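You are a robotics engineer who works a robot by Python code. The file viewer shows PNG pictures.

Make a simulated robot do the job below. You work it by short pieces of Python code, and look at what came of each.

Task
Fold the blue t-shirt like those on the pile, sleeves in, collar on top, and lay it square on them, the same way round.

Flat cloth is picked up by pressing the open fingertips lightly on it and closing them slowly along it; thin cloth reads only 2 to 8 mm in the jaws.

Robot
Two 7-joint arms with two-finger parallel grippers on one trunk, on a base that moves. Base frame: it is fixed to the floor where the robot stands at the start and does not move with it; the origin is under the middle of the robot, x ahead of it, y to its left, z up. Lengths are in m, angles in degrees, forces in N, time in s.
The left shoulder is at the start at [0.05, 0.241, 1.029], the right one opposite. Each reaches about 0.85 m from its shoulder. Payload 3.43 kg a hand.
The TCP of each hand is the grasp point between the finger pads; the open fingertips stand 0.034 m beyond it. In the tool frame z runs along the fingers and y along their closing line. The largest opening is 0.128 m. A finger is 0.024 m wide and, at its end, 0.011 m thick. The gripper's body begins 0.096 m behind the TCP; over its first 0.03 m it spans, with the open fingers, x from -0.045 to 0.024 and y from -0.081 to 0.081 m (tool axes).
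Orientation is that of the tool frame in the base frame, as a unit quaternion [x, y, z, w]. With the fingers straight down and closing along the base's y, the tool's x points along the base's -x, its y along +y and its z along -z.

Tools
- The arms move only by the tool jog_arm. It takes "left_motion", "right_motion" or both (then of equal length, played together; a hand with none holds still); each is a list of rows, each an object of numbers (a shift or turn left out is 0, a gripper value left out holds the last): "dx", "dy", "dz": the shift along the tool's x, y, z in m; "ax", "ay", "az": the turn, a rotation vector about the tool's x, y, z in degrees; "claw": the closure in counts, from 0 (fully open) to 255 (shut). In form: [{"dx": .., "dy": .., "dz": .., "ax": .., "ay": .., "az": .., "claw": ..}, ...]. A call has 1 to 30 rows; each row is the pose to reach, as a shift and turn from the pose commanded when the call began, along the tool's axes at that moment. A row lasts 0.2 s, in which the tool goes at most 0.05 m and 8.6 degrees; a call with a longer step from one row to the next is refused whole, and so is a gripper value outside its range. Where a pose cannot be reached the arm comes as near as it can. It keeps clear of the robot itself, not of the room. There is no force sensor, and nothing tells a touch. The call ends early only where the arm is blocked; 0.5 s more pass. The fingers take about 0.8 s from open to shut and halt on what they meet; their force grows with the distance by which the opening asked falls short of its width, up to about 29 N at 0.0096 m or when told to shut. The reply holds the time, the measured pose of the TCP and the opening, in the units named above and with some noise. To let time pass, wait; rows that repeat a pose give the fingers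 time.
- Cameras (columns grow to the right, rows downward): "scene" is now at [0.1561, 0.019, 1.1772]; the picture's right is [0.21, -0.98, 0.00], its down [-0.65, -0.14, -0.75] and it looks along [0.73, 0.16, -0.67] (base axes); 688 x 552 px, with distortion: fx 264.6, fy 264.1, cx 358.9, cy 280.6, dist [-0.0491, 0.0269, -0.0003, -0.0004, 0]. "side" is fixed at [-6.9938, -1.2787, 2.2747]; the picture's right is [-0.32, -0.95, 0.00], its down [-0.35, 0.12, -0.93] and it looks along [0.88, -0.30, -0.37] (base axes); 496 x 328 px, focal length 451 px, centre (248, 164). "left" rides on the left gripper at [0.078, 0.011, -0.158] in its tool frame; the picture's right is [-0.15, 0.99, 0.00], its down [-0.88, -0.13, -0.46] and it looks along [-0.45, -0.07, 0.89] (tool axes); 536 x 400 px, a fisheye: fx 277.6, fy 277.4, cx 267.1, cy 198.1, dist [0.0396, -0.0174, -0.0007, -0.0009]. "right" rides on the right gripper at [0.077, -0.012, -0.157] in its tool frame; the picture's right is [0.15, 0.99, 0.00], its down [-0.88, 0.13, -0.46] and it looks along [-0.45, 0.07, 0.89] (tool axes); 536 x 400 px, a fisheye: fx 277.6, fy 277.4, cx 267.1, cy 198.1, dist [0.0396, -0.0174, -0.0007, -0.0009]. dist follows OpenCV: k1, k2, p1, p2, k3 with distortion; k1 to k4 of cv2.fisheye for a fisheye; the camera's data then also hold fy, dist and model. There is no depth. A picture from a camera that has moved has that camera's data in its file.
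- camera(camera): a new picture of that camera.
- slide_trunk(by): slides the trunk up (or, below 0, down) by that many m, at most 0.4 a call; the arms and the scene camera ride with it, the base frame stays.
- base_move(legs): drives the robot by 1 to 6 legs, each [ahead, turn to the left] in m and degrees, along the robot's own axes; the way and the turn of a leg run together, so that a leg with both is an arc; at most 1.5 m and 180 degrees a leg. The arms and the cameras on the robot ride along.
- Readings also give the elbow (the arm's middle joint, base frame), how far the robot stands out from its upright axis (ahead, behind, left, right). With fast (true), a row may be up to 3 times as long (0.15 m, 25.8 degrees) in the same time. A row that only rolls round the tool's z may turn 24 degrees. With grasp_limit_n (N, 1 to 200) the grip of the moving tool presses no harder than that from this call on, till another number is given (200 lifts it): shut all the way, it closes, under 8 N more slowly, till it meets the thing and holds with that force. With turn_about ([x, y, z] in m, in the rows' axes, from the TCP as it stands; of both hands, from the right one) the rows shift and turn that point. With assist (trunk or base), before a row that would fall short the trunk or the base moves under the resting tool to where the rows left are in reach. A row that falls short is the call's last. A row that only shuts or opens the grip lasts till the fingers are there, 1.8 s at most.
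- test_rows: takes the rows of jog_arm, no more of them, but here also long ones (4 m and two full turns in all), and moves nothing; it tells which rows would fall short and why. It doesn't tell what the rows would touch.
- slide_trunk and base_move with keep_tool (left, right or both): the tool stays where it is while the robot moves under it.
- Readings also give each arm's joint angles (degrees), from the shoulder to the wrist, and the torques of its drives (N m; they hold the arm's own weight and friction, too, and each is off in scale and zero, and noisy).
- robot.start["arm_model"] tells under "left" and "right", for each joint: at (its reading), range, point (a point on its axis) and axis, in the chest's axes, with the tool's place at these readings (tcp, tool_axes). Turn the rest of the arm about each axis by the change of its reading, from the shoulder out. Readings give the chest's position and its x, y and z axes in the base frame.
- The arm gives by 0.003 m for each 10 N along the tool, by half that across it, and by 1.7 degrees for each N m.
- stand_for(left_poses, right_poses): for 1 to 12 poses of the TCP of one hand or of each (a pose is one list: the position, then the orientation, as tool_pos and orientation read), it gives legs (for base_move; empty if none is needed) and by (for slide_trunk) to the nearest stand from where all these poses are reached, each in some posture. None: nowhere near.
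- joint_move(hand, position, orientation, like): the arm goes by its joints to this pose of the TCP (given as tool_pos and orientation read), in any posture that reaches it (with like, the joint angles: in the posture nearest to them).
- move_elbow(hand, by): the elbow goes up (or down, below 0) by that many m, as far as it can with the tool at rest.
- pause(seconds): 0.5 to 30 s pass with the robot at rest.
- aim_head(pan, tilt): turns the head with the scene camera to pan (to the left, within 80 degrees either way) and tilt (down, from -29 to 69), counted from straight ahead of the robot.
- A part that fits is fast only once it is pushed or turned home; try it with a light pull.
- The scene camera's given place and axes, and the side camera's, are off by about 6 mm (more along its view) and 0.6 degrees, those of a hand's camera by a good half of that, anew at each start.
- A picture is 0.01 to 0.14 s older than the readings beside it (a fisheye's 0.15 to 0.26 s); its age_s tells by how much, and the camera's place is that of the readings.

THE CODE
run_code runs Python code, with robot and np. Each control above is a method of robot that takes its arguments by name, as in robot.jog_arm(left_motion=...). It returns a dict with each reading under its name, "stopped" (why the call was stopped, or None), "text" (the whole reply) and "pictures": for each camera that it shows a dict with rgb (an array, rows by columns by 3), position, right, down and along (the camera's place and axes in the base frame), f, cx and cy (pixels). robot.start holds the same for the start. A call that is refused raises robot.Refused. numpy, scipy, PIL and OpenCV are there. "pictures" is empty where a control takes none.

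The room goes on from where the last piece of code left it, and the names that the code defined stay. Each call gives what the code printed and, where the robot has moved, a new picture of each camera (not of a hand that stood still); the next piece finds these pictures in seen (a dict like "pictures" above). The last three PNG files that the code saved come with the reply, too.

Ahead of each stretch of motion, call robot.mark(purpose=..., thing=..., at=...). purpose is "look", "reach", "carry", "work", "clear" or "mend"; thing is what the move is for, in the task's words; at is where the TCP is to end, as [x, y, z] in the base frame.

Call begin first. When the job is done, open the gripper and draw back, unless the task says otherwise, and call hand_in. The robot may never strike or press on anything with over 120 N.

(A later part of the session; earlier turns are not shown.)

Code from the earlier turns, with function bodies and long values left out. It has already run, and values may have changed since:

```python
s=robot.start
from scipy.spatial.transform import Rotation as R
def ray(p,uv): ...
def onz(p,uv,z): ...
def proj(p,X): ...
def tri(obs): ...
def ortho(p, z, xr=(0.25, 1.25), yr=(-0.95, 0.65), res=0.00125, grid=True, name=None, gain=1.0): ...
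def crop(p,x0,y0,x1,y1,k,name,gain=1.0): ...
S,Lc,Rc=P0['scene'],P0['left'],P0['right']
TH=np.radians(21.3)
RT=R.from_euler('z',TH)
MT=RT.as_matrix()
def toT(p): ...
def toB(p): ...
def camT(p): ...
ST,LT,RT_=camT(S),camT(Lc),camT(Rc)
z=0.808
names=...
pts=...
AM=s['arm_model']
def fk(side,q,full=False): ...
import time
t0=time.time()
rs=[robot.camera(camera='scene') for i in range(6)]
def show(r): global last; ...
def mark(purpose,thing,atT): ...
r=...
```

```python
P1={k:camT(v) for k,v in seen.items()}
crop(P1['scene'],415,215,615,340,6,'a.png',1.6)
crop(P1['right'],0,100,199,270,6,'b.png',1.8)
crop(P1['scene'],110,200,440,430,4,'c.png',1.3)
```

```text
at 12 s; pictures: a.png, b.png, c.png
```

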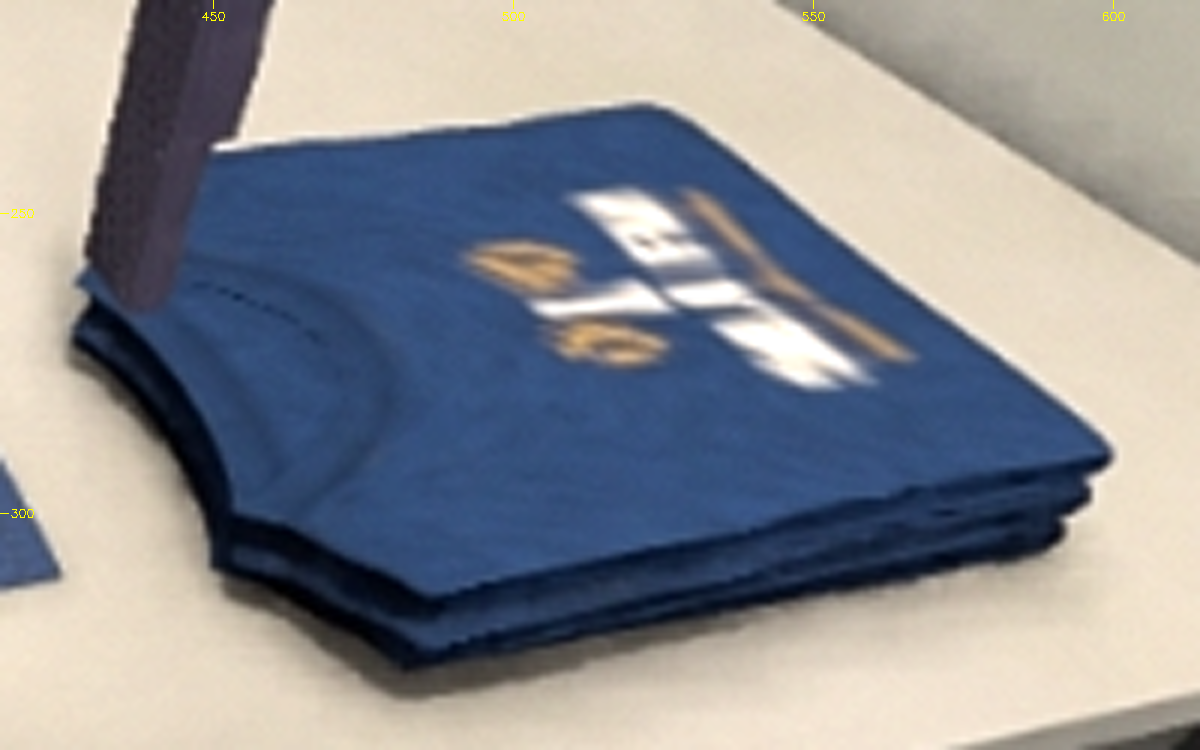

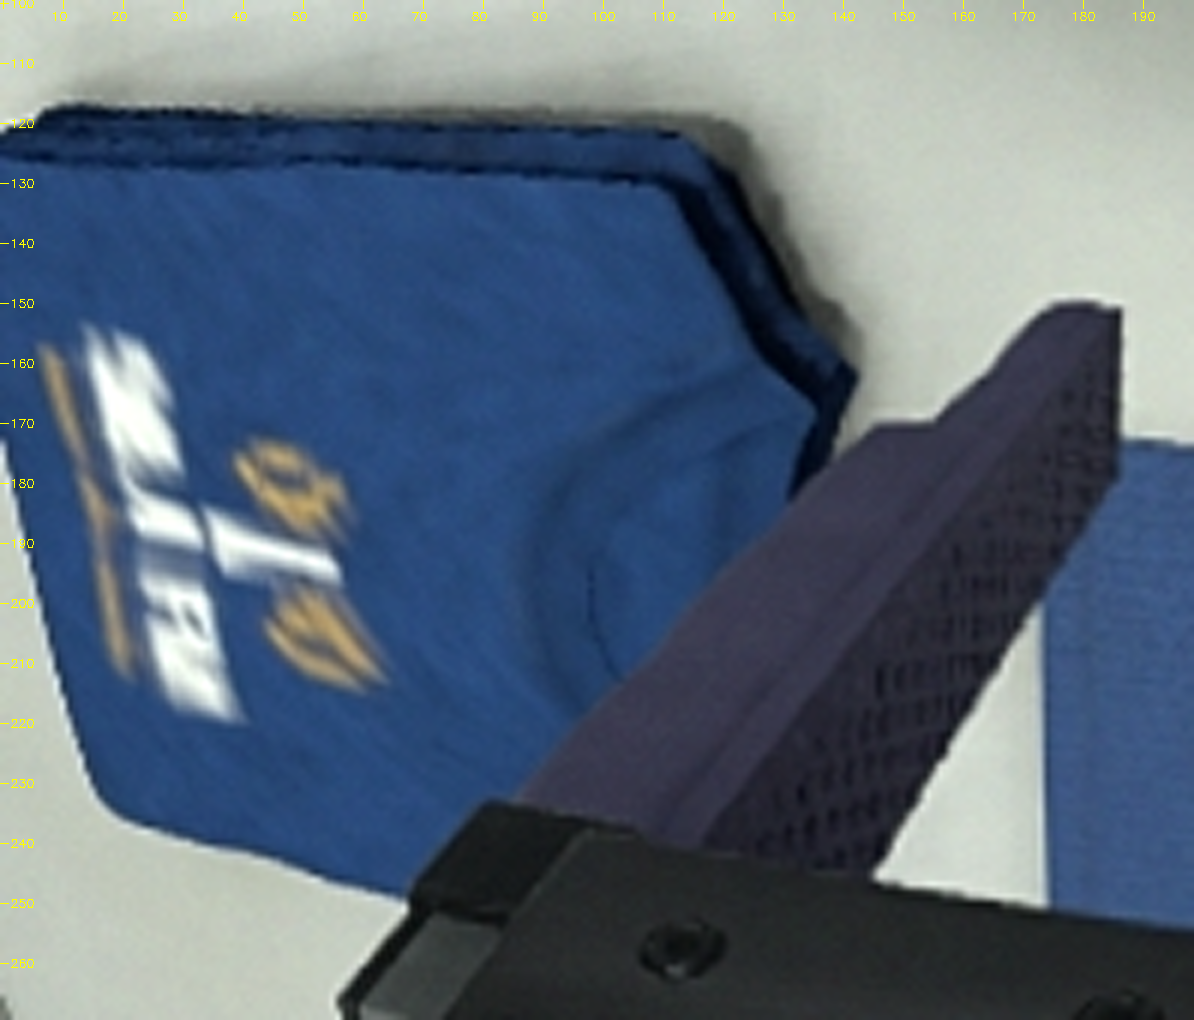

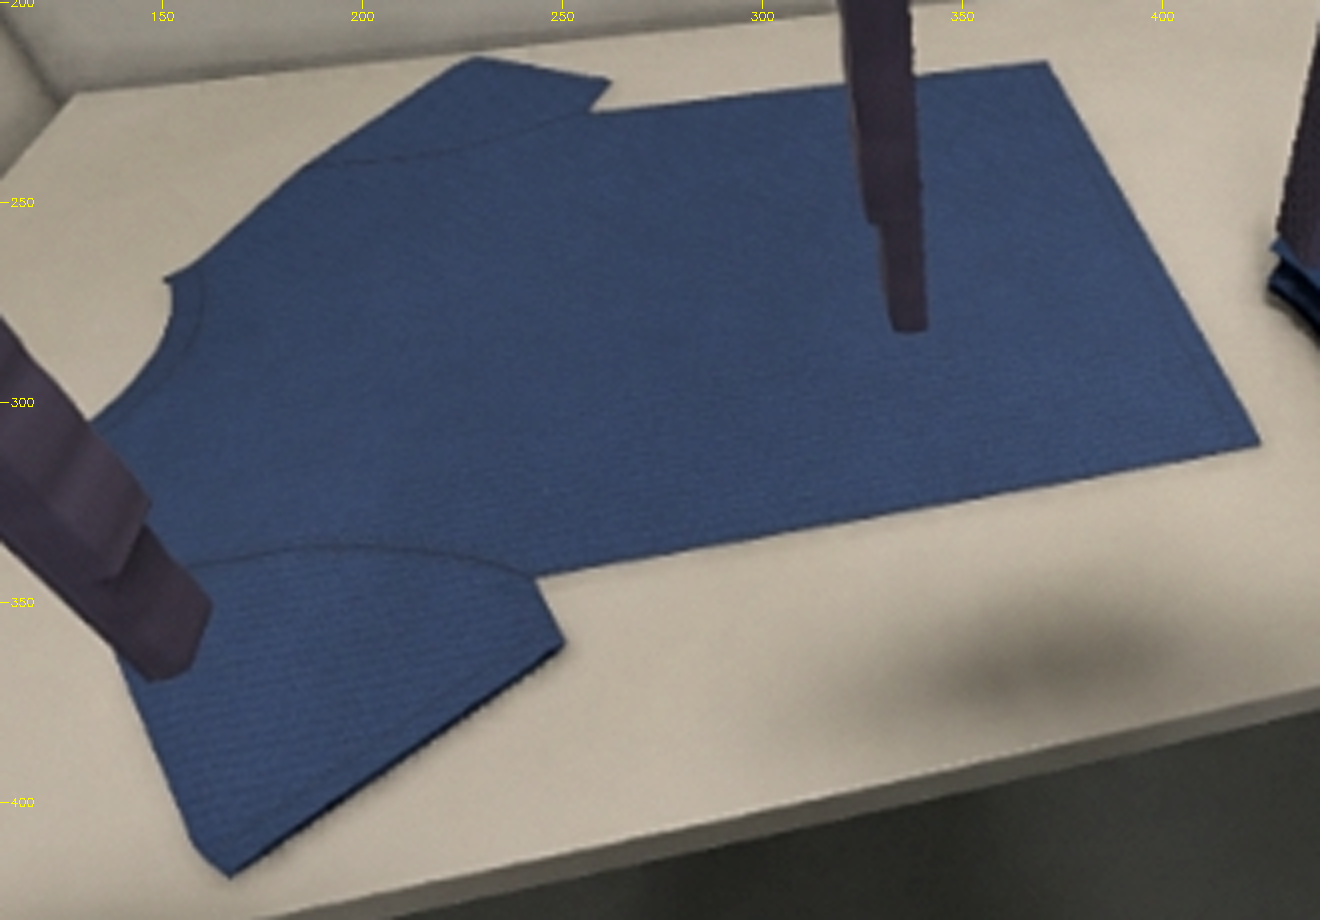

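```python
crop(P1['left'],195,120,390,270,6,'a.png',1.1)
crop(P1['right'],370,130,520,290,6,'b.png',1.6)
crop(P1['left'],0,190,150,320,6,'c.png',1.2)
```

```text
at 12 s; pictures: a.png, b.png, c.png
```

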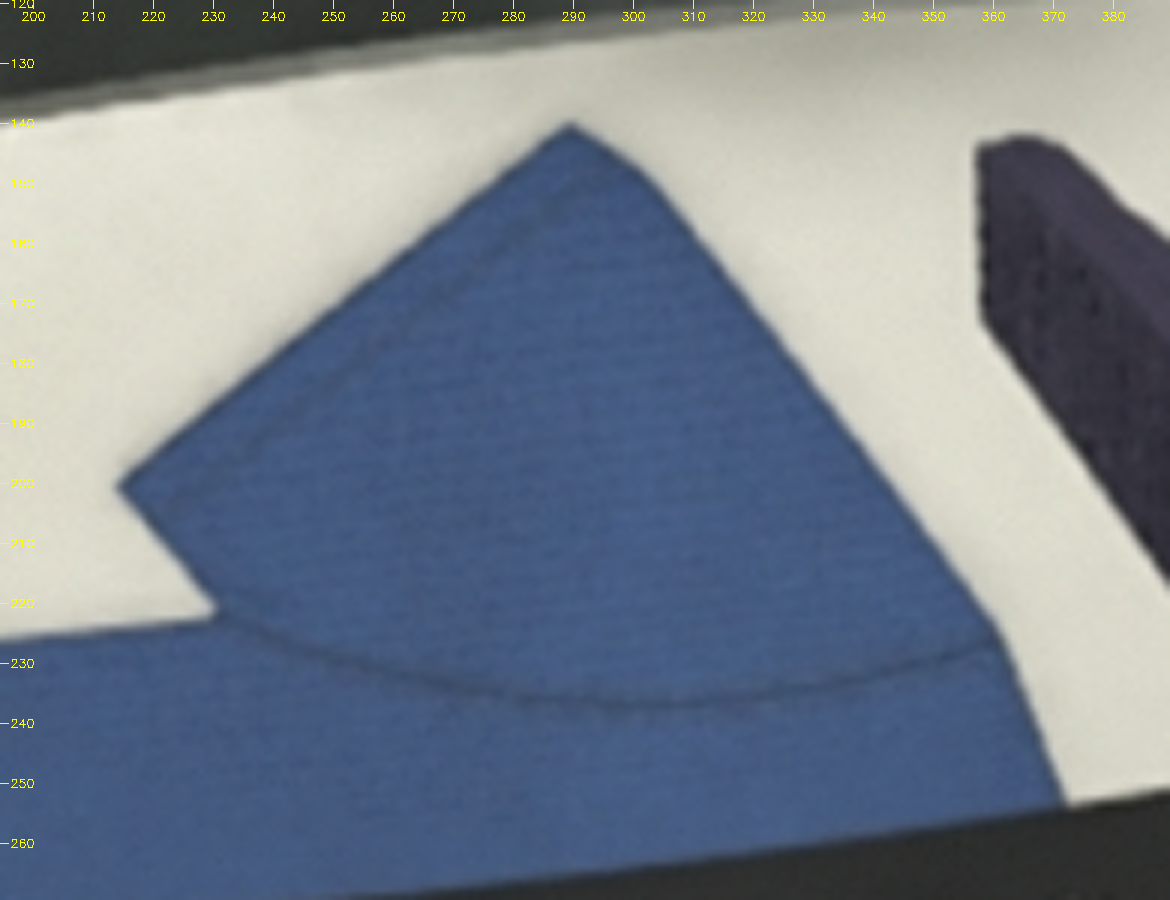

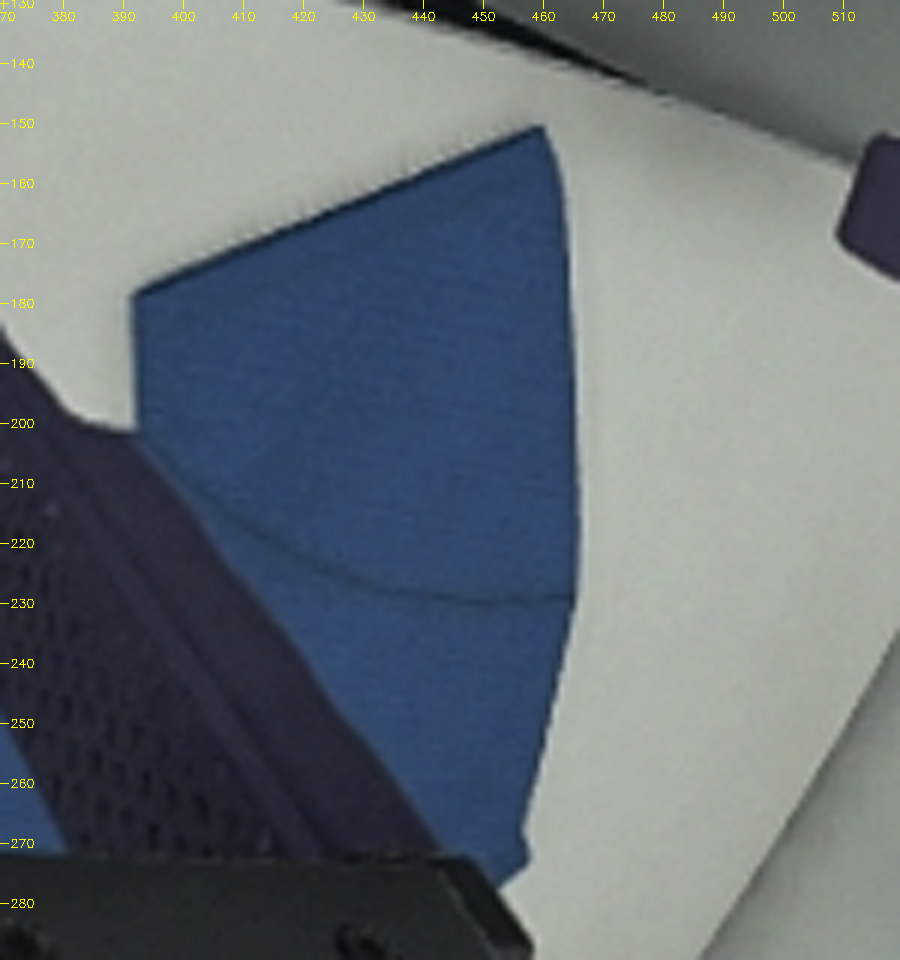

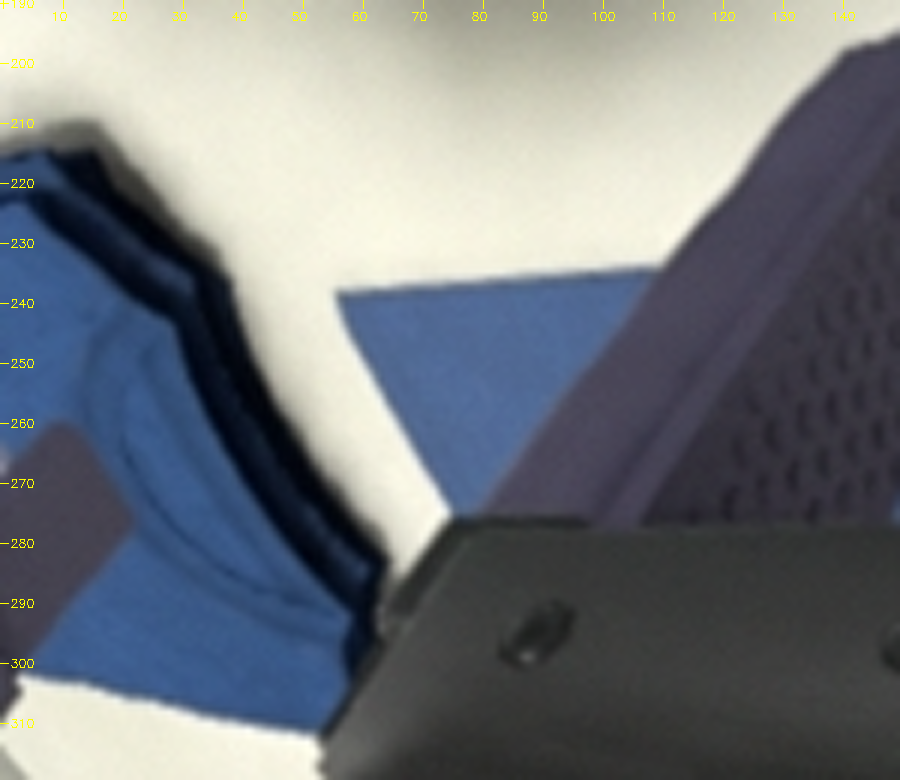

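```python
from scipy.optimize import least_squares
V={'S0':('scene',ST),'L0':('left',LT),'R0':('right',RT_),'S1':('scene',P1['scene']),'L1':('left',P1['left']),'R1':('right',P1['right'])}
def c4(x,y): return (110+x/4-0.5,200+y/4-0.5)
def c6(x,y): return (415+x/6-0.5,215+y/6-0.5)
OBS={
'tip':{'S0':(279.8,339.3),'L0':(251.5,126.5),'R0':(444,130.3),'S1':c4(230,880),'L1':(289.5,139.6),'R1':(459.8,150.1)},
'sin':{'S0':(354.4,294),'L0':(209.3,209.4),'R0':(383.3,185.4),'S1':c4(566,643),'L1':(213.4,200.5),'R1':(391,178.6)},
'arm':{'S0':(342,279.7),'L0':(234,224),'S1':c4(534,578),'L1':(231.2,222.2)},
'sho':{'S0':(229.7,278.5),'L0':(365,185),'R0':(480.6,198.3),'L1':(361,226),'R1':(465.6,228.6)},
'coln':{'S0':(215.3,244.4),'R0':(489.7,238.4),'R1':(457.8,272.5)},
'colf':{'S0':(229.3,214.3),'R0':(477.6,280.8),'S1':c4(163,278)},
'hemn':{'S0':(526.3,261.3),'R0':(191,245),'S1':c4(1261,444),'L1':(55.2,238)},
'hemf':{'S0':(443.5,180),'S1':c4(1047,61)},
'fsin':{'S0':(331.5,179.5),'S1':c4(612,80)},
'farm':{'S0':(326.8,185.5),'S1':c4(590,113)},
'ftip':{'S0':(296.5,173.3),'S1':c4(478,55)},
'tnl':{'S0':(25.5,383),'L0':(446,20.5),'L1':(485,115)},
'tfl':{'S0':(198,180),'S1':c4(76,93)},
'pcn':{'S0':(460+513/5-.5,150+495/5-.5),'S1':c6(232,513),'R1':(135.5,167.5),'L1':(28.5,243)},
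'psn':{'S0':(460+745/5-.5,150+556/5-.5),'S1':c6(432,597),'R1':(110.5,130.5),'L1':(3,223)},
'pw1':{'S0':(460+750/5-.5,150+283/5-.5),'S1':c6(563,196),'R1':(40.8,220)},
'pcf':{'S0':(460+305/5-.5,150+331/5-.5),'S1':c6(76,285),'L1':(58.5,291.5)},
'pfr':{'S0':(460+810/5-.5,150+221/5-.5),'S1':c6(655,103),'R1':(17,234)},
}
flat=['tip','sin','arm','sho','coln','colf','hemn','hemf','fsin','farm','ftip']
def corr(p,c):
    q=dict(p); B=np.array([p['right'],p['down'],p['along']]).T
    q['position']=np.array(p['position'])+B@c[:3]
    B2=B@R.from_rotvec(c[3:6]).as_matrix()
    q['right'],q['down'],q['along']=B2.T
    return q
cams=['scene','left','right']; keys=list(OBS); vk=list(V)
X0=np.array([tri([(V[v][1],uv) for v,uv in OBS[k].items()])[0] for k in keys])
def res(x):
    C=x[:18].reshape(3,6); E=x[18:18+6*len(vk)].reshape(-1,6); zt=x[18+6*len(vk)]; X=x[19+6*len(vk):].reshape(-1,3); out=[]
    PV={v:corr(V[v][1],C[cams.index(V[v][0])]+E[i]) for i,v in enumerate(vk)}
    for k,Xk in zip(keys,X):
        sg=1.5 if k[0]=='p' else 0.6
        for v,uv in OBS[k].items(): out+=list((proj(PV[v],Xk)[0]-uv)/sg)
        if k in flat: out.append((Xk[2]-zt-0.004)/0.0015)
        if k in('tnl','tfl'): out.append((Xk[2]-zt)/0.001)
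    for i,c in enumerate(cams):
        f=1 if c=='scene' else 0.6
        out+=list(C[i,:3]/(np.array([.004,.004,.008])*f))+list(C[i,3:]/(np.radians(0.45)*f))
    for e in E: out+=list(e[:3]/0.0006)+list(e[3:]/np.radians(0.08))
    return np.array(out)
sol=least_squares(res,np.r_[np.zeros(18+6*len(vk)),0.805,X0.ravel()],loss='soft_l1',x_scale=0.01)
x=sol.x; CAL={c:x[6*i:6*i+6] for i,c in enumerate(cams)}
cov=np.linalg.inv(sol.jac.T@sol.jac); iz=18+6*len(vk)
print('cost',sol.cost,'table z',x[iz],'+-',cov[iz,iz]**.5)
for c in cams: print(c,(CAL[c][:3]*1000).round(1),np.degrees(CAL[c][3:]).round(2))
PT={k:Xk for k,Xk in zip(keys,x[iz+1:].reshape(-1,3))}
for k in keys: print(k,PT[k].round(4))
def cam(d,k): return corr(camT(d[k]),CAL[k])
ortho(corr(P1['scene'],CAL['scene']),PT['pw1'][2],xr=(0.38,0.9),yr=(-1.1,-0.45),res=0.0007,name='a.png',gain=1.6)
ortho(corr(P1['right'],CAL['right']),PT['pw1'][2],xr=(0.38,0.9),yr=(-1.1,-0.45),res=0.0007,name='b.png',gain=1.6)
```

```text
cost 15.543101365649338 table z 0.8171788487974613 +- 0.004960648612802547
scene [-5.8 -2.   8.9] [ 0.3  -0.19 -0.04]
left [-0.3  0.   6.1] [-0.18 -0.31 -0.24]
right [-0.6 -0.5 -8.1] [-0.05  0.09  0.31]
tip [0.4319 0.0536 0.8217]
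sin [ 0.5173 -0.0803  0.8218]
arm [ 0.5627 -0.0601  0.8209]
sho [0.6033 0.1667 0.8208]
coln [0.7364 0.2272 0.8213]
colf [0.8913 0.2269 0.8215]
hemn [ 0.5628 -0.4738  0.8208]
hemf [ 1.0508 -0.4775  0.8213]
fsin [ 1.1132 -0.0808  0.8211]
farm [ 1.0589 -0.0624  0.8209]
ftip [1.1965 0.0464 0.8214]
tnl [0.4146 0.405  0.8172]
tfl [1.2168 0.4078 0.817 ]
pcn [ 0.55   -0.5341  0.8558]
psn [ 0.4842 -0.5729  0.8694]
pw1 [ 0.6921 -0.781   0.8692]
pcf [ 0.6976 -0.5343  0.8556]
pfr [ 0.7571 -0.8877  0.867 ]
at 12 s; pictures: a.png, b.png
```

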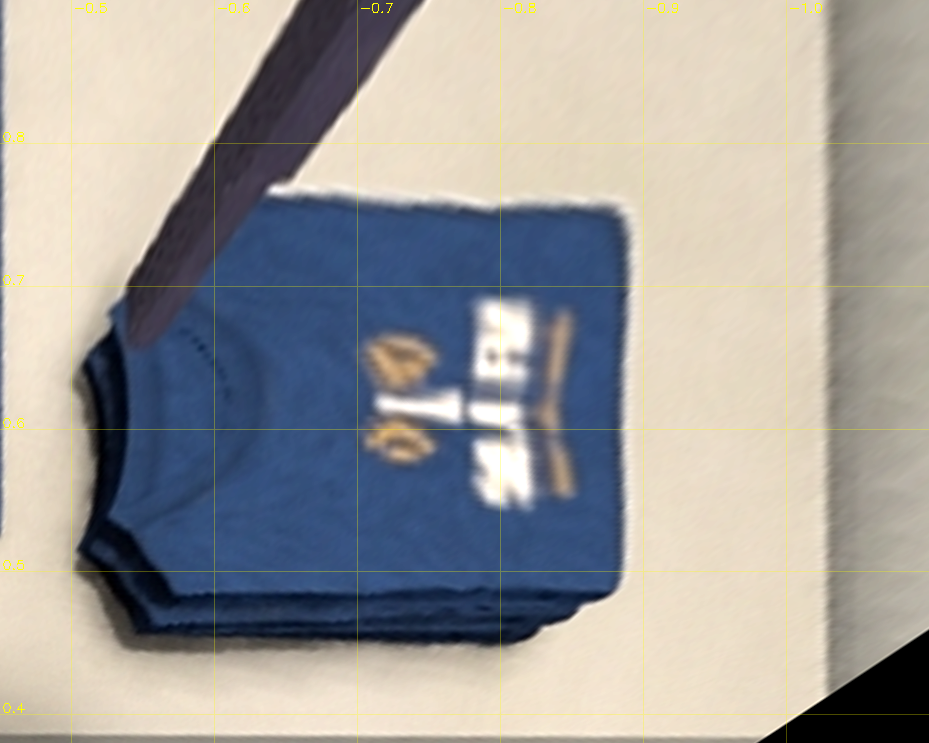

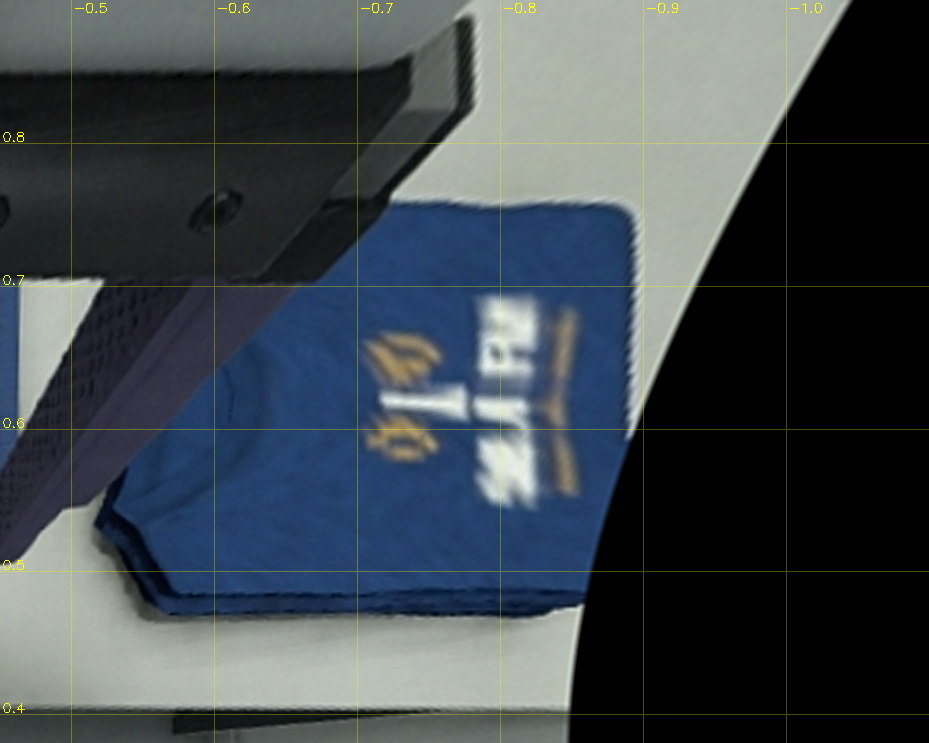

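```python
from scipy.spatial.transform import Slerp
DOWN=R.from_quat([0,1,0,0])
def ori(yaw=0,tx=0,ty=0):
    # yaw about Z; then lean so that the fingers point towards +X by tx and towards +Y by ty (deg)
    return R.from_rotvec(np.radians([ty,-tx,0]))*R.from_euler('z',yaw,degrees=True)*DOWN
def claw(g): return int(round(np.clip(255*(1-g/0.128),0,255)))
def meas(r,sd): return toT(r[sd+'_tool_pos']),RT.inv()*R.from_quat(r[sd+'_orientation'])
cmd={}; CL={'left':0,'right':0}
def sync(r=None,sides=('left','right')):
    for sd in sides: cmd[sd]=meas(r or last,sd)
def rows_for(sd,poses,start=None):
    p0,r0=start or cmd[sd]; out=[]
    for p,rr,c in poses:
        d=r0.inv().apply(np.array(p)-p0); a=(r0.inv()*rr).as_rotvec(degrees=True)
        row=dict(dx=float(d[0]),dy=float(d[1]),dz=float(d[2]),ax=float(a[0]),ay=float(a[1]),az=float(a[2]))
        if c is not None: row['claw']=int(c)
        out.append(row)
    return out
def ease(n,k=0.6):
    t=np.arange(1,n+1)/n
    return (1-k)*t+k*(0.5-0.5*np.cos(np.pi*t))
def line(a,b,n,c0=None,c1=None,k=0.6,bump=(0,0,0)):
    sl=Slerp([0,1],R.concatenate([a[1],b[1]])); out=[]
    for i,t in enumerate(ease(n,k)):
        t=min(t,1.0)
        c=None
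        if c1 is not None: c=c1 if c0 is None else round(c0+(c1-c0)*(i+1)/n)
        out.append((np.array(a[0])*(1-t)+np.array(b[0])*t+np.array(bump)*np.sin(np.pi*t),sl(t),c))
    return out
def steps(sd,poses):
    P=[cmd[sd][0]]+[p[0] for p in poses]; Q=[cmd[sd][1]]+[p[1] for p in poses]
    return round(max(np.linalg.norm(np.array(P[i+1])-P[i]) for i in range(len(poses))),4),round(max(np.degrees((Q[i].inv()*Q[i+1]).magnitude()) for i in range(len(poses))),1)
def test(L=None,Rr=None):
    kw={}
    if L: kw['left_motion']=rows_for('left',L); print('L',len(L),steps('left',L))
    if Rr: kw['right_motion']=rows_for('right',Rr); print('R',len(Rr),steps('right',Rr))
    t=robot.test_rows(**kw)['text']; print(t); return t.startswith('every row is in reach')
def go(L=None,Rr=None,**kw):
    if L: kw['left_motion']=rows_for('left',L)
    if Rr: kw['right_motion']=rows_for('right',Rr)
    r=robot.jog_arm(**kw)
    for sd,P in(('left',L),('right',Rr)):
        if P:
            cmd[sd]=(np.array(P[-1][0],float),P[-1][1])
            for p in P:
                if p[2] is not None: CL[sd]=p[2]
    show(r)
    extra=[k for k in r if k not in s and k not in('pictures',)]
    if extra: print('EXTRA',{k:r[k] for k in extra})
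    for sd in cmd:
        p,q=meas(r,sd); print('  err',sd,((p-cmd[sd][0])*1000).round(1),(q*cmd[sd][1].inv()).as_rotvec(degrees=True).round(2))
    return r
cmd['left']=(np.array([0.3943,0.0280,1.0692]),ori(0.55)); cmd['right']=(np.array([0.4472,-0.3265,1.1053]),ori(0.5))
gL=np.array([0.487,0.030,0.895]); gR=np.array([0.597,-0.452,0.895])
L=line(cmd['left'],(gL,ori(90)),14,None,claw(0.05),k=0.4); Rr=line(cmd['right'],(gR,ori(-90)),14,None,claw(0.045),k=0.4)
if test(L,Rr):
    mark('reach','blue t-shirt, near sleeve and hem corner',gL)
    r=go(L,Rr)
```

```text
L 14 (np.float64(0.0172), np.float64(7.8))
R 14 (np.float64(0.0251), np.float64(7.9))
every row is in reach
t 15.0 stopped None
left T [0.4864 0.0305 0.8956] z [ 0.003 -0.001 -1.   ] y [-1.    -0.005 -0.003] gap 0.0506 elbowT [0.29  0.254 1.181]
   q [100.6, 47.9, -107.1, 101.9, -85.0, 79.4, -37.6] tau [13.39, 0.17, 6.71, -0.27, 0.09, 0.11, 0.01]
right T [ 0.5971 -0.4515  0.8946] z [-0.005 -0.003 -1.   ] y [ 1.    -0.002 -0.005] gap 0.0451 elbowT [ 0.346 -0.602  1.174]
   q [96.8, 33.8, -105.6, 69.8, -80.5, 81.1, -54.9] tau [12.54, -0.95, 8.35, -1.6, -0.19, -0.18, 0.08]
baseT [ 0.024 -0.207] 0.5 chest z 1.1491 out [0.638, 0.28, 0.527, 0.467] head [-13.9, 41.9]
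EXTRA {"left joints allow a turn about the tool's z of": [130.0, -210.0], "right joints allow a turn about the tool's z of": [230.0, -110.0]}
  err left [-0.6  0.5  0.6] [-0.03 -0.16  0.3 ]
  err right [ 0.1  0.5 -0.4] [-0.19  0.28 -0.11]
at 15 s; pictures: scene, right, left, side
```

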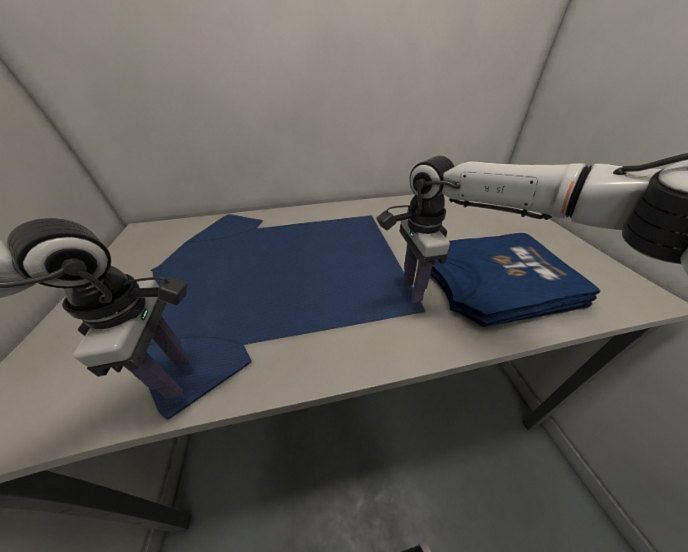

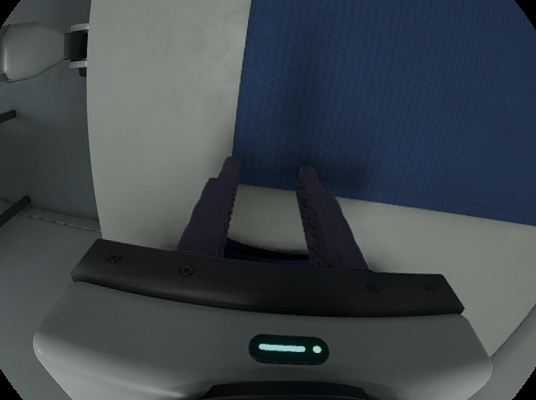

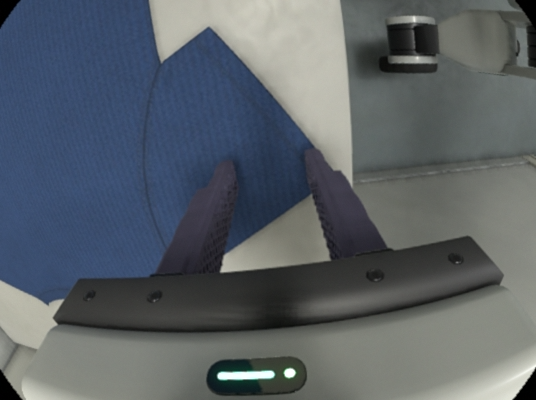

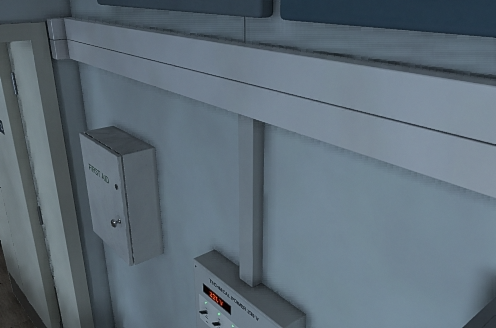

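```python
P2={k:camT(v) for k,v in seen.items()}
crop(P2['left'],140,15,339,215,5,'a.png',1.2)
crop(P2['right'],190,130,350,230,6,'b.png',2.0)
crop(P2['scene'],370,230,470,330,8,'c.png',1.8)
```

```text
at 15 s; pictures: a.png, b.png, c.png
```

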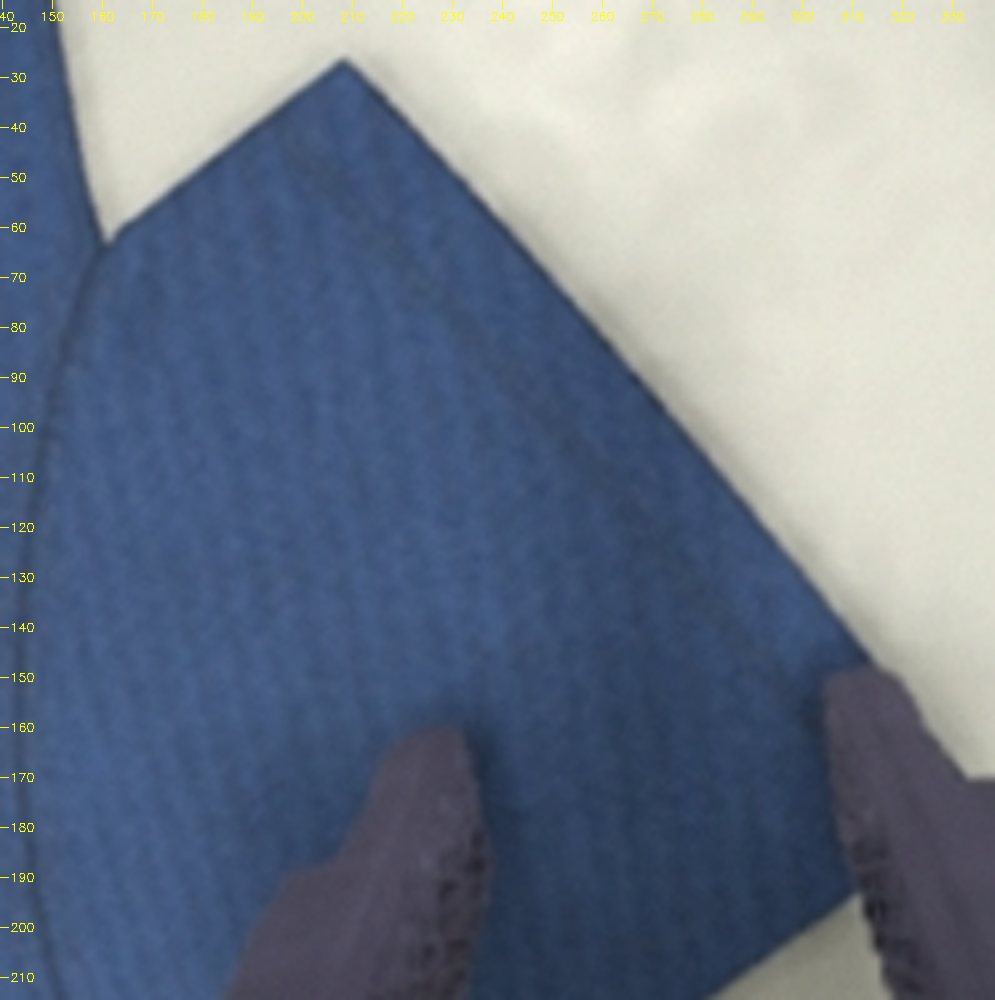

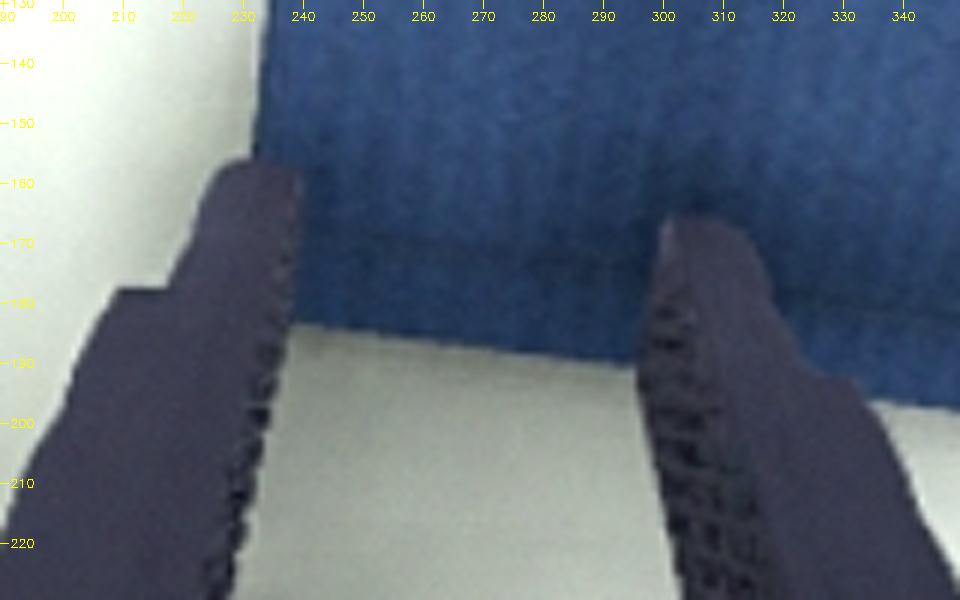

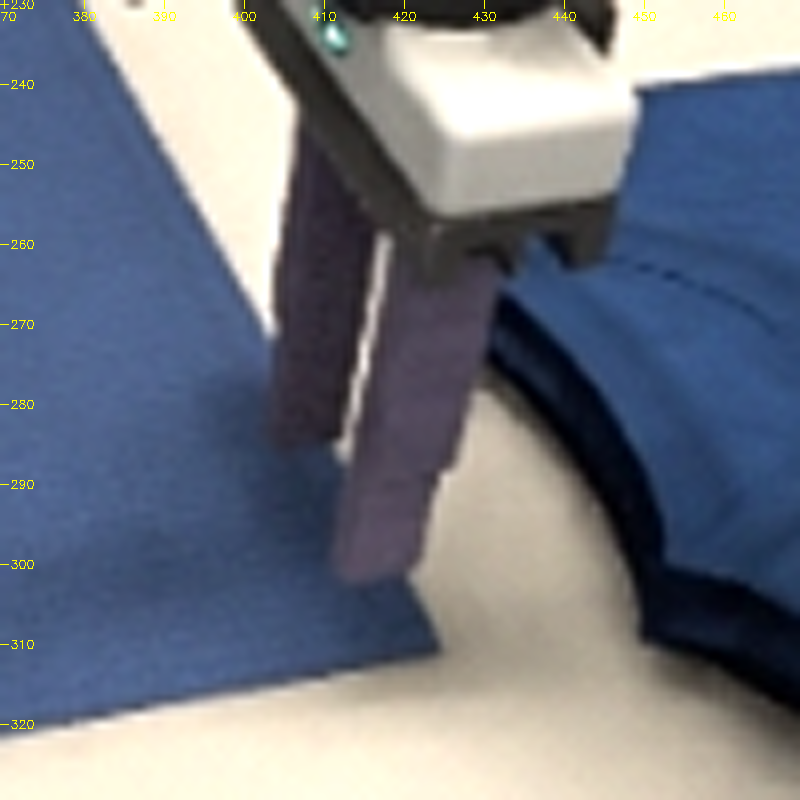

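```python
V.update({'L2':('left',P2['left']),'R2':('right',P2['right']),'S2':('scene',P2['scene'])})
OBS['sin']['L2']=(208.3,26.0); OBS['arm']['L2']=(160.3,64.2); OBS['hemn']['R2']=(229.2,182.5); OBS['hemn']['S2']=(424.8,311.0)
pl=meas(last,'left'); pr=meas(last,'right')
FO=[('L2',pl,0.0506,(232.5,160.3),-1),('L2',pl,0.0506,(304,149.7),1),('L2',pl,0.1278,(357.3,143.8),1),
    ('R2',pr,0.0451,(239.3,157.3),-1),('R2',pr,0.0451,(300.3,165.3),1),('R2',pr,0.1281,(186.3,151),-1),('R2',pr,0.1281,(351.3,173.3),1)]
vk=list(V)
def res2(x):
    out=list(res(x[:-2])); C=x[:18].reshape(3,6); xf,yo=x[-2:]
    for v,(p,q),g,uv,sg in FO:
        X=p+q.apply([xf,sg*(g/2+yo),0.034])
        out+=list((proj(corr(V[v][1],C[cams.index(V[v][0])]),X)[0]-uv)/0.8)
    # right outer finger, bottom outer edge centre, in scene
    X=pr[0]+pr[1].apply([0,-(0.0451/2+0.009),0.034])
    out+=list((proj(corr(V['S2'][1],C[0]),X)[0]-(416,301.7))/0.8)
    out+=[(xf-0.011)/0.002,yo/0.001]
    return np.array(out)
X0=np.array([PT[k] for k in keys])
sol=least_squares(res2,np.r_[np.zeros(18+6*len(vk)),0.812,X0.ravel(),0.011,0],loss='soft_l1',x_scale=0.01)
x=sol.x; CAL={c:x[6*i:6*i+6] for i,c in enumerate(cams)}
cov=np.linalg.inv(sol.jac.T@sol.jac); iz=18+6*len(vk)
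print('cost',sol.cost,'table z',x[iz],'+-',cov[iz,iz]**.5,x[-2:],sol.fun[-18:].round(1))
for c in cams: print(c,(CAL[c][:3]*1000).round(1),np.degrees(CAL[c][3:]).round(2))
PT={k:Xk for k,Xk in zip(keys,x[iz+1:-2].reshape(-1,3))}
for k in keys: print(k,PT[k].round(4))
```

```text
cost 21.776591513464442 table z 0.8193913814346248 +- 0.002395516721073409 [0.01269884 0.00072751] [-0.4 -0.5  0.4  0.4 -0.4  0.2  0.6  0.2  0.2  0.1  0.   0.5 -0.2 -0.6
  0.6 -0.6  0.8  0.7]
scene [-5.3 -4.9  8.2] [ 0.33 -0.01 -0.01]
left [-0.5  1.5  5.3] [-0.35 -0.47 -0.13]
right [ 0.8 -0.9 -9.6] [-0.27 -0.16  0.41]
tip [0.4336 0.0516 0.8237]
sin [ 0.5186 -0.0826  0.8243]
arm [ 0.5639 -0.0619  0.8234]
sho [0.6052 0.1642 0.8228]
coln [0.7382 0.2241 0.8234]
colf [0.8932 0.2234 0.8236]
hemn [ 0.5639 -0.4776  0.8229]
hemf [ 1.0529 -0.482   0.8235]
fsin [ 1.1151 -0.0847  0.8234]
farm [ 1.0608 -0.0661  0.8232]
ftip [1.1982 0.0423 0.8236]
tnl [0.417  0.4024 0.8194]
tfl [1.2181 0.403  0.8192]
pcn [ 0.5489 -0.5345  0.8604]
psn [ 0.4831 -0.5728  0.8741]
pw1 [ 0.6902 -0.7818  0.8738]
pcf [ 0.6975 -0.5368  0.8592]
pfr [ 0.7553 -0.8892  0.8715]
at 15 s; pictures: none, as the robot has not moved
```

```python
def force(r,sd,ref):
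    q=r[sd+'_joint angles']; tcp,Rt,P,A=fk(sd,q,True)
    J=np.array([np.cross(A[i],tcp-P[i]) for i in range(7)])
    dt=np.array(r[sd+'_joint torques'])-np.array(ref[sd+'_joint torques'])
    w=np.array([1/0.6,1/0.6,1/0.4,1/0.4,1/0.12,1/0.12,1/0.1])
    return -np.linalg.lstsq(J*w[:,None],dt*w,rcond=None)[0].round(1)
ref=last
gL=np.array([0.488,0.028,0.857]); gR=np.array([0.597,-0.456,0.857])
r=go(line(cmd['left'],(gL,ori(90)),5,k=1),line(cmd['right'],(gR,ori(-90)),5,k=1))
print(force(r,'left',ref),force(r,'right',ref))
```

```text
t 16.4 stopped None
left T [0.4861 0.0276 0.8581] z [ 0.003 -0.001 -1.   ] y [-1.    -0.004 -0.003] gap 0.0506 elbowT [0.295 0.246 1.172]
   q [97.7, 46.6, -110.3, 100.9, -87.6, 74.4, -37.1] tau [13.17, 0.19, 6.18, 0.16, 0.05, 0.02, 0.09]
right T [ 0.5967 -0.4558  0.8569] z [-0.002 -0.001 -1.   ] y [ 1.    -0.002 -0.002] gap 0.0451 elbowT [ 0.346 -0.602  1.16 ]
   q [93.7, 33.4, -108.0, 68.7, -81.2, 76.5, -55.7] tau [11.34, -0.94, 7.65, -1.45, -0.22, -0.15, 0.1]
baseT [ 0.024 -0.207] 0.5 chest z 1.1496 out [0.638, 0.28, 0.524, 0.466] head [-13.9, 41.9]
EXTRA {"left joints allow a turn about the tool's z of": [130.0, -210.0], "right joints allow a turn about the tool's z of": [230.0, -110.0]}
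  err left [-1.9 -0.4  1.1] [-0.03 -0.16  0.21]
  err right [-0.3  0.2 -0.1] [-0.06  0.09 -0.11]
[-0.2  0.3  1.5] [0.1 0.1 2.3]
at 16 s; pictures: scene, right, left, side
```

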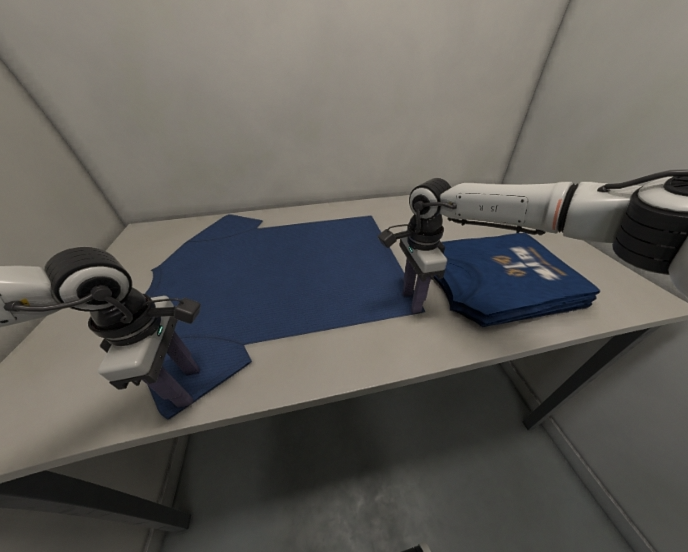

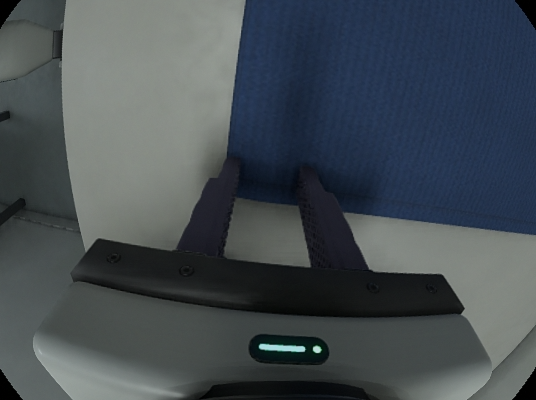

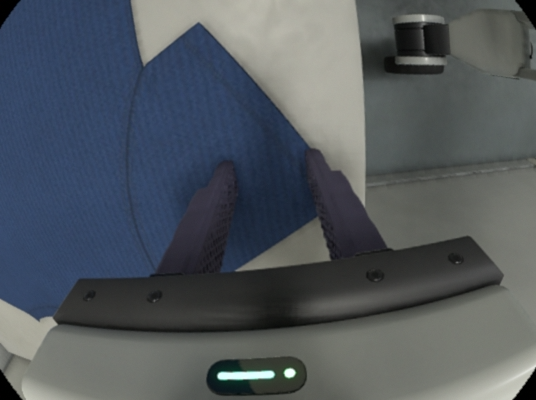

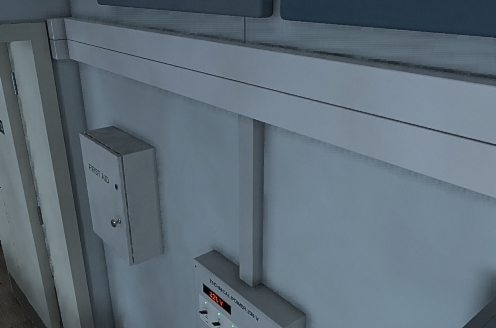

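```python
P3={k:camT(v) for k,v in seen.items()}
ref=last
gL[2]=0.853; gR[2]=0.853
r=go(line(cmd['left'],(gL,ori(90)),2,k=1),line(cmd['right'],(gR,ori(-90)),2,k=1))
print(force(r,'left',ref),force(r,'right',ref))
```

```text
t 17.1 stopped None
left T [0.4875 0.0279 0.8561] z [ 0.004 -0.002 -1.   ] y [-1.    -0.004 -0.004] gap 0.0506 elbowT [0.294 0.246 1.173]
   q [97.4, 46.4, -110.3, 100.6, -87.7, 74.3, -37.3] tau [10.94, -0.26, 4.83, -0.17, 0.13, -0.14, 0.03]
right T [ 0.5981 -0.4558  0.8568] z [ 0.004 -0.002 -1.   ] y [ 1.    -0.004  0.004] gap 0.0452 elbowT [ 0.345 -0.603  1.159]
   q [93.5, 33.4, -108.0, 68.7, -81.4, 76.3, -55.6] tau [9.11, -1.4, 5.8, -1.5, -0.2, -0.32, 0.09]
baseT [ 0.024 -0.207] 0.5 chest z 1.1499 out [0.638, 0.28, 0.523, 0.466] head [-13.9, 41.9]
EXTRA {"left joints allow a turn about the tool's z of": [130.0, -210.0], "right joints allow a turn about the tool's z of": [230.0, -110.0]}
  err left [-0.5 -0.1  3.1] [-0.12 -0.22  0.21]
  err right [1.1 0.2 3.8] [-0.12 -0.22 -0.2 ]
[-0.4  0.7  5.3] [-0.6 -0.2  5.6]
at 17 s; pictures: scene, side
```

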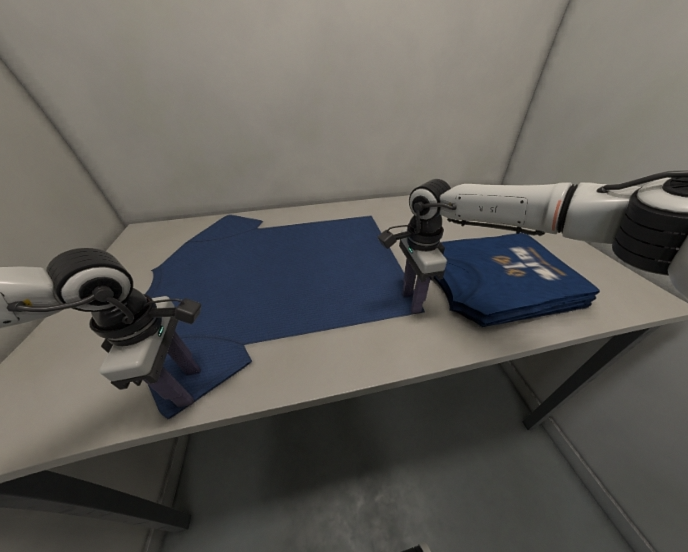

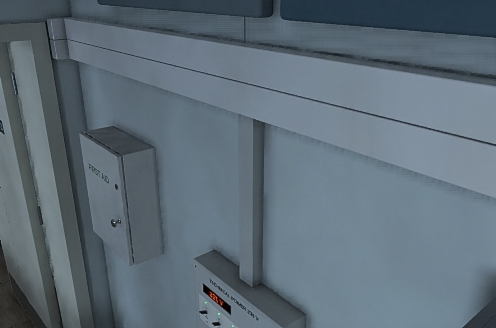

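```python
gL[2]=0.854; gR[2]=0.854
mark('reach','blue t-shirt, pinch near sleeve and hem corner',gL)
L=line(cmd['left'],(gL,ori(90)),8,CL['left'],255); Rr=line(cmd['right'],(gR,ori(-90)),8,CL['right'],255)
L+= [L[-1]]*2; Rr+=[Rr[-1]]*2
r=go(L,Rr)
print(force(r,'left',ref),force(r,'right',ref))
pl_=robot.camera(camera='left')['pictures']['left']; pr_=robot.camera(camera='right')['pictures']['right']
crop(pl_,170,60,369,260,4,'a.png',1.3); crop(pr_,170,60,369,260,4,'b.png',2.0)
```

```text
t 31.7 stopped None
left T [0.4873 0.0279 0.8571] z [ 0.004  0.001 -1.   ] y [-1.    -0.004 -0.004] gap 0.0038 elbowT [0.294 0.246 1.173]
   q [97.4, 46.4, -110.2, 100.7, -87.8, 74.4, -37.1] tau [11.71, -0.11, 5.26, -0.02, 0.06, -0.03, 0.06]
right T [ 0.5982 -0.456   0.857 ] z [ 0.001 -0.004 -1.   ] y [1.    0.003 0.001] gap 0.0066 elbowT [ 0.345 -0.603  1.159]
   q [93.6, 33.4, -107.9, 68.7, -81.5, 76.4, -55.8] tau [9.88, -1.31, 6.37, -1.42, -0.06, -0.18, 0.03]
baseT [ 0.024 -0.207] 0.5 chest z 1.1497 out [0.638, 0.28, 0.523, 0.466] head [-13.9, 41.9]
EXTRA {"left joints allow a turn about the tool's z of": [130.0, -210.0], "right joints allow a turn about the tool's z of": [230.0, -110.0]}
  err left [-0.7 -0.1  3.1] [ 0.03 -0.25  0.21]
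  err right [1.2 0.  3. ] [-0.25 -0.03  0.14]
[-0.2  0.2  3.4] [ 0.2 -0.4  3.5]
at 32 s; pictures: scene, right, left, side, a.png, b.png
```

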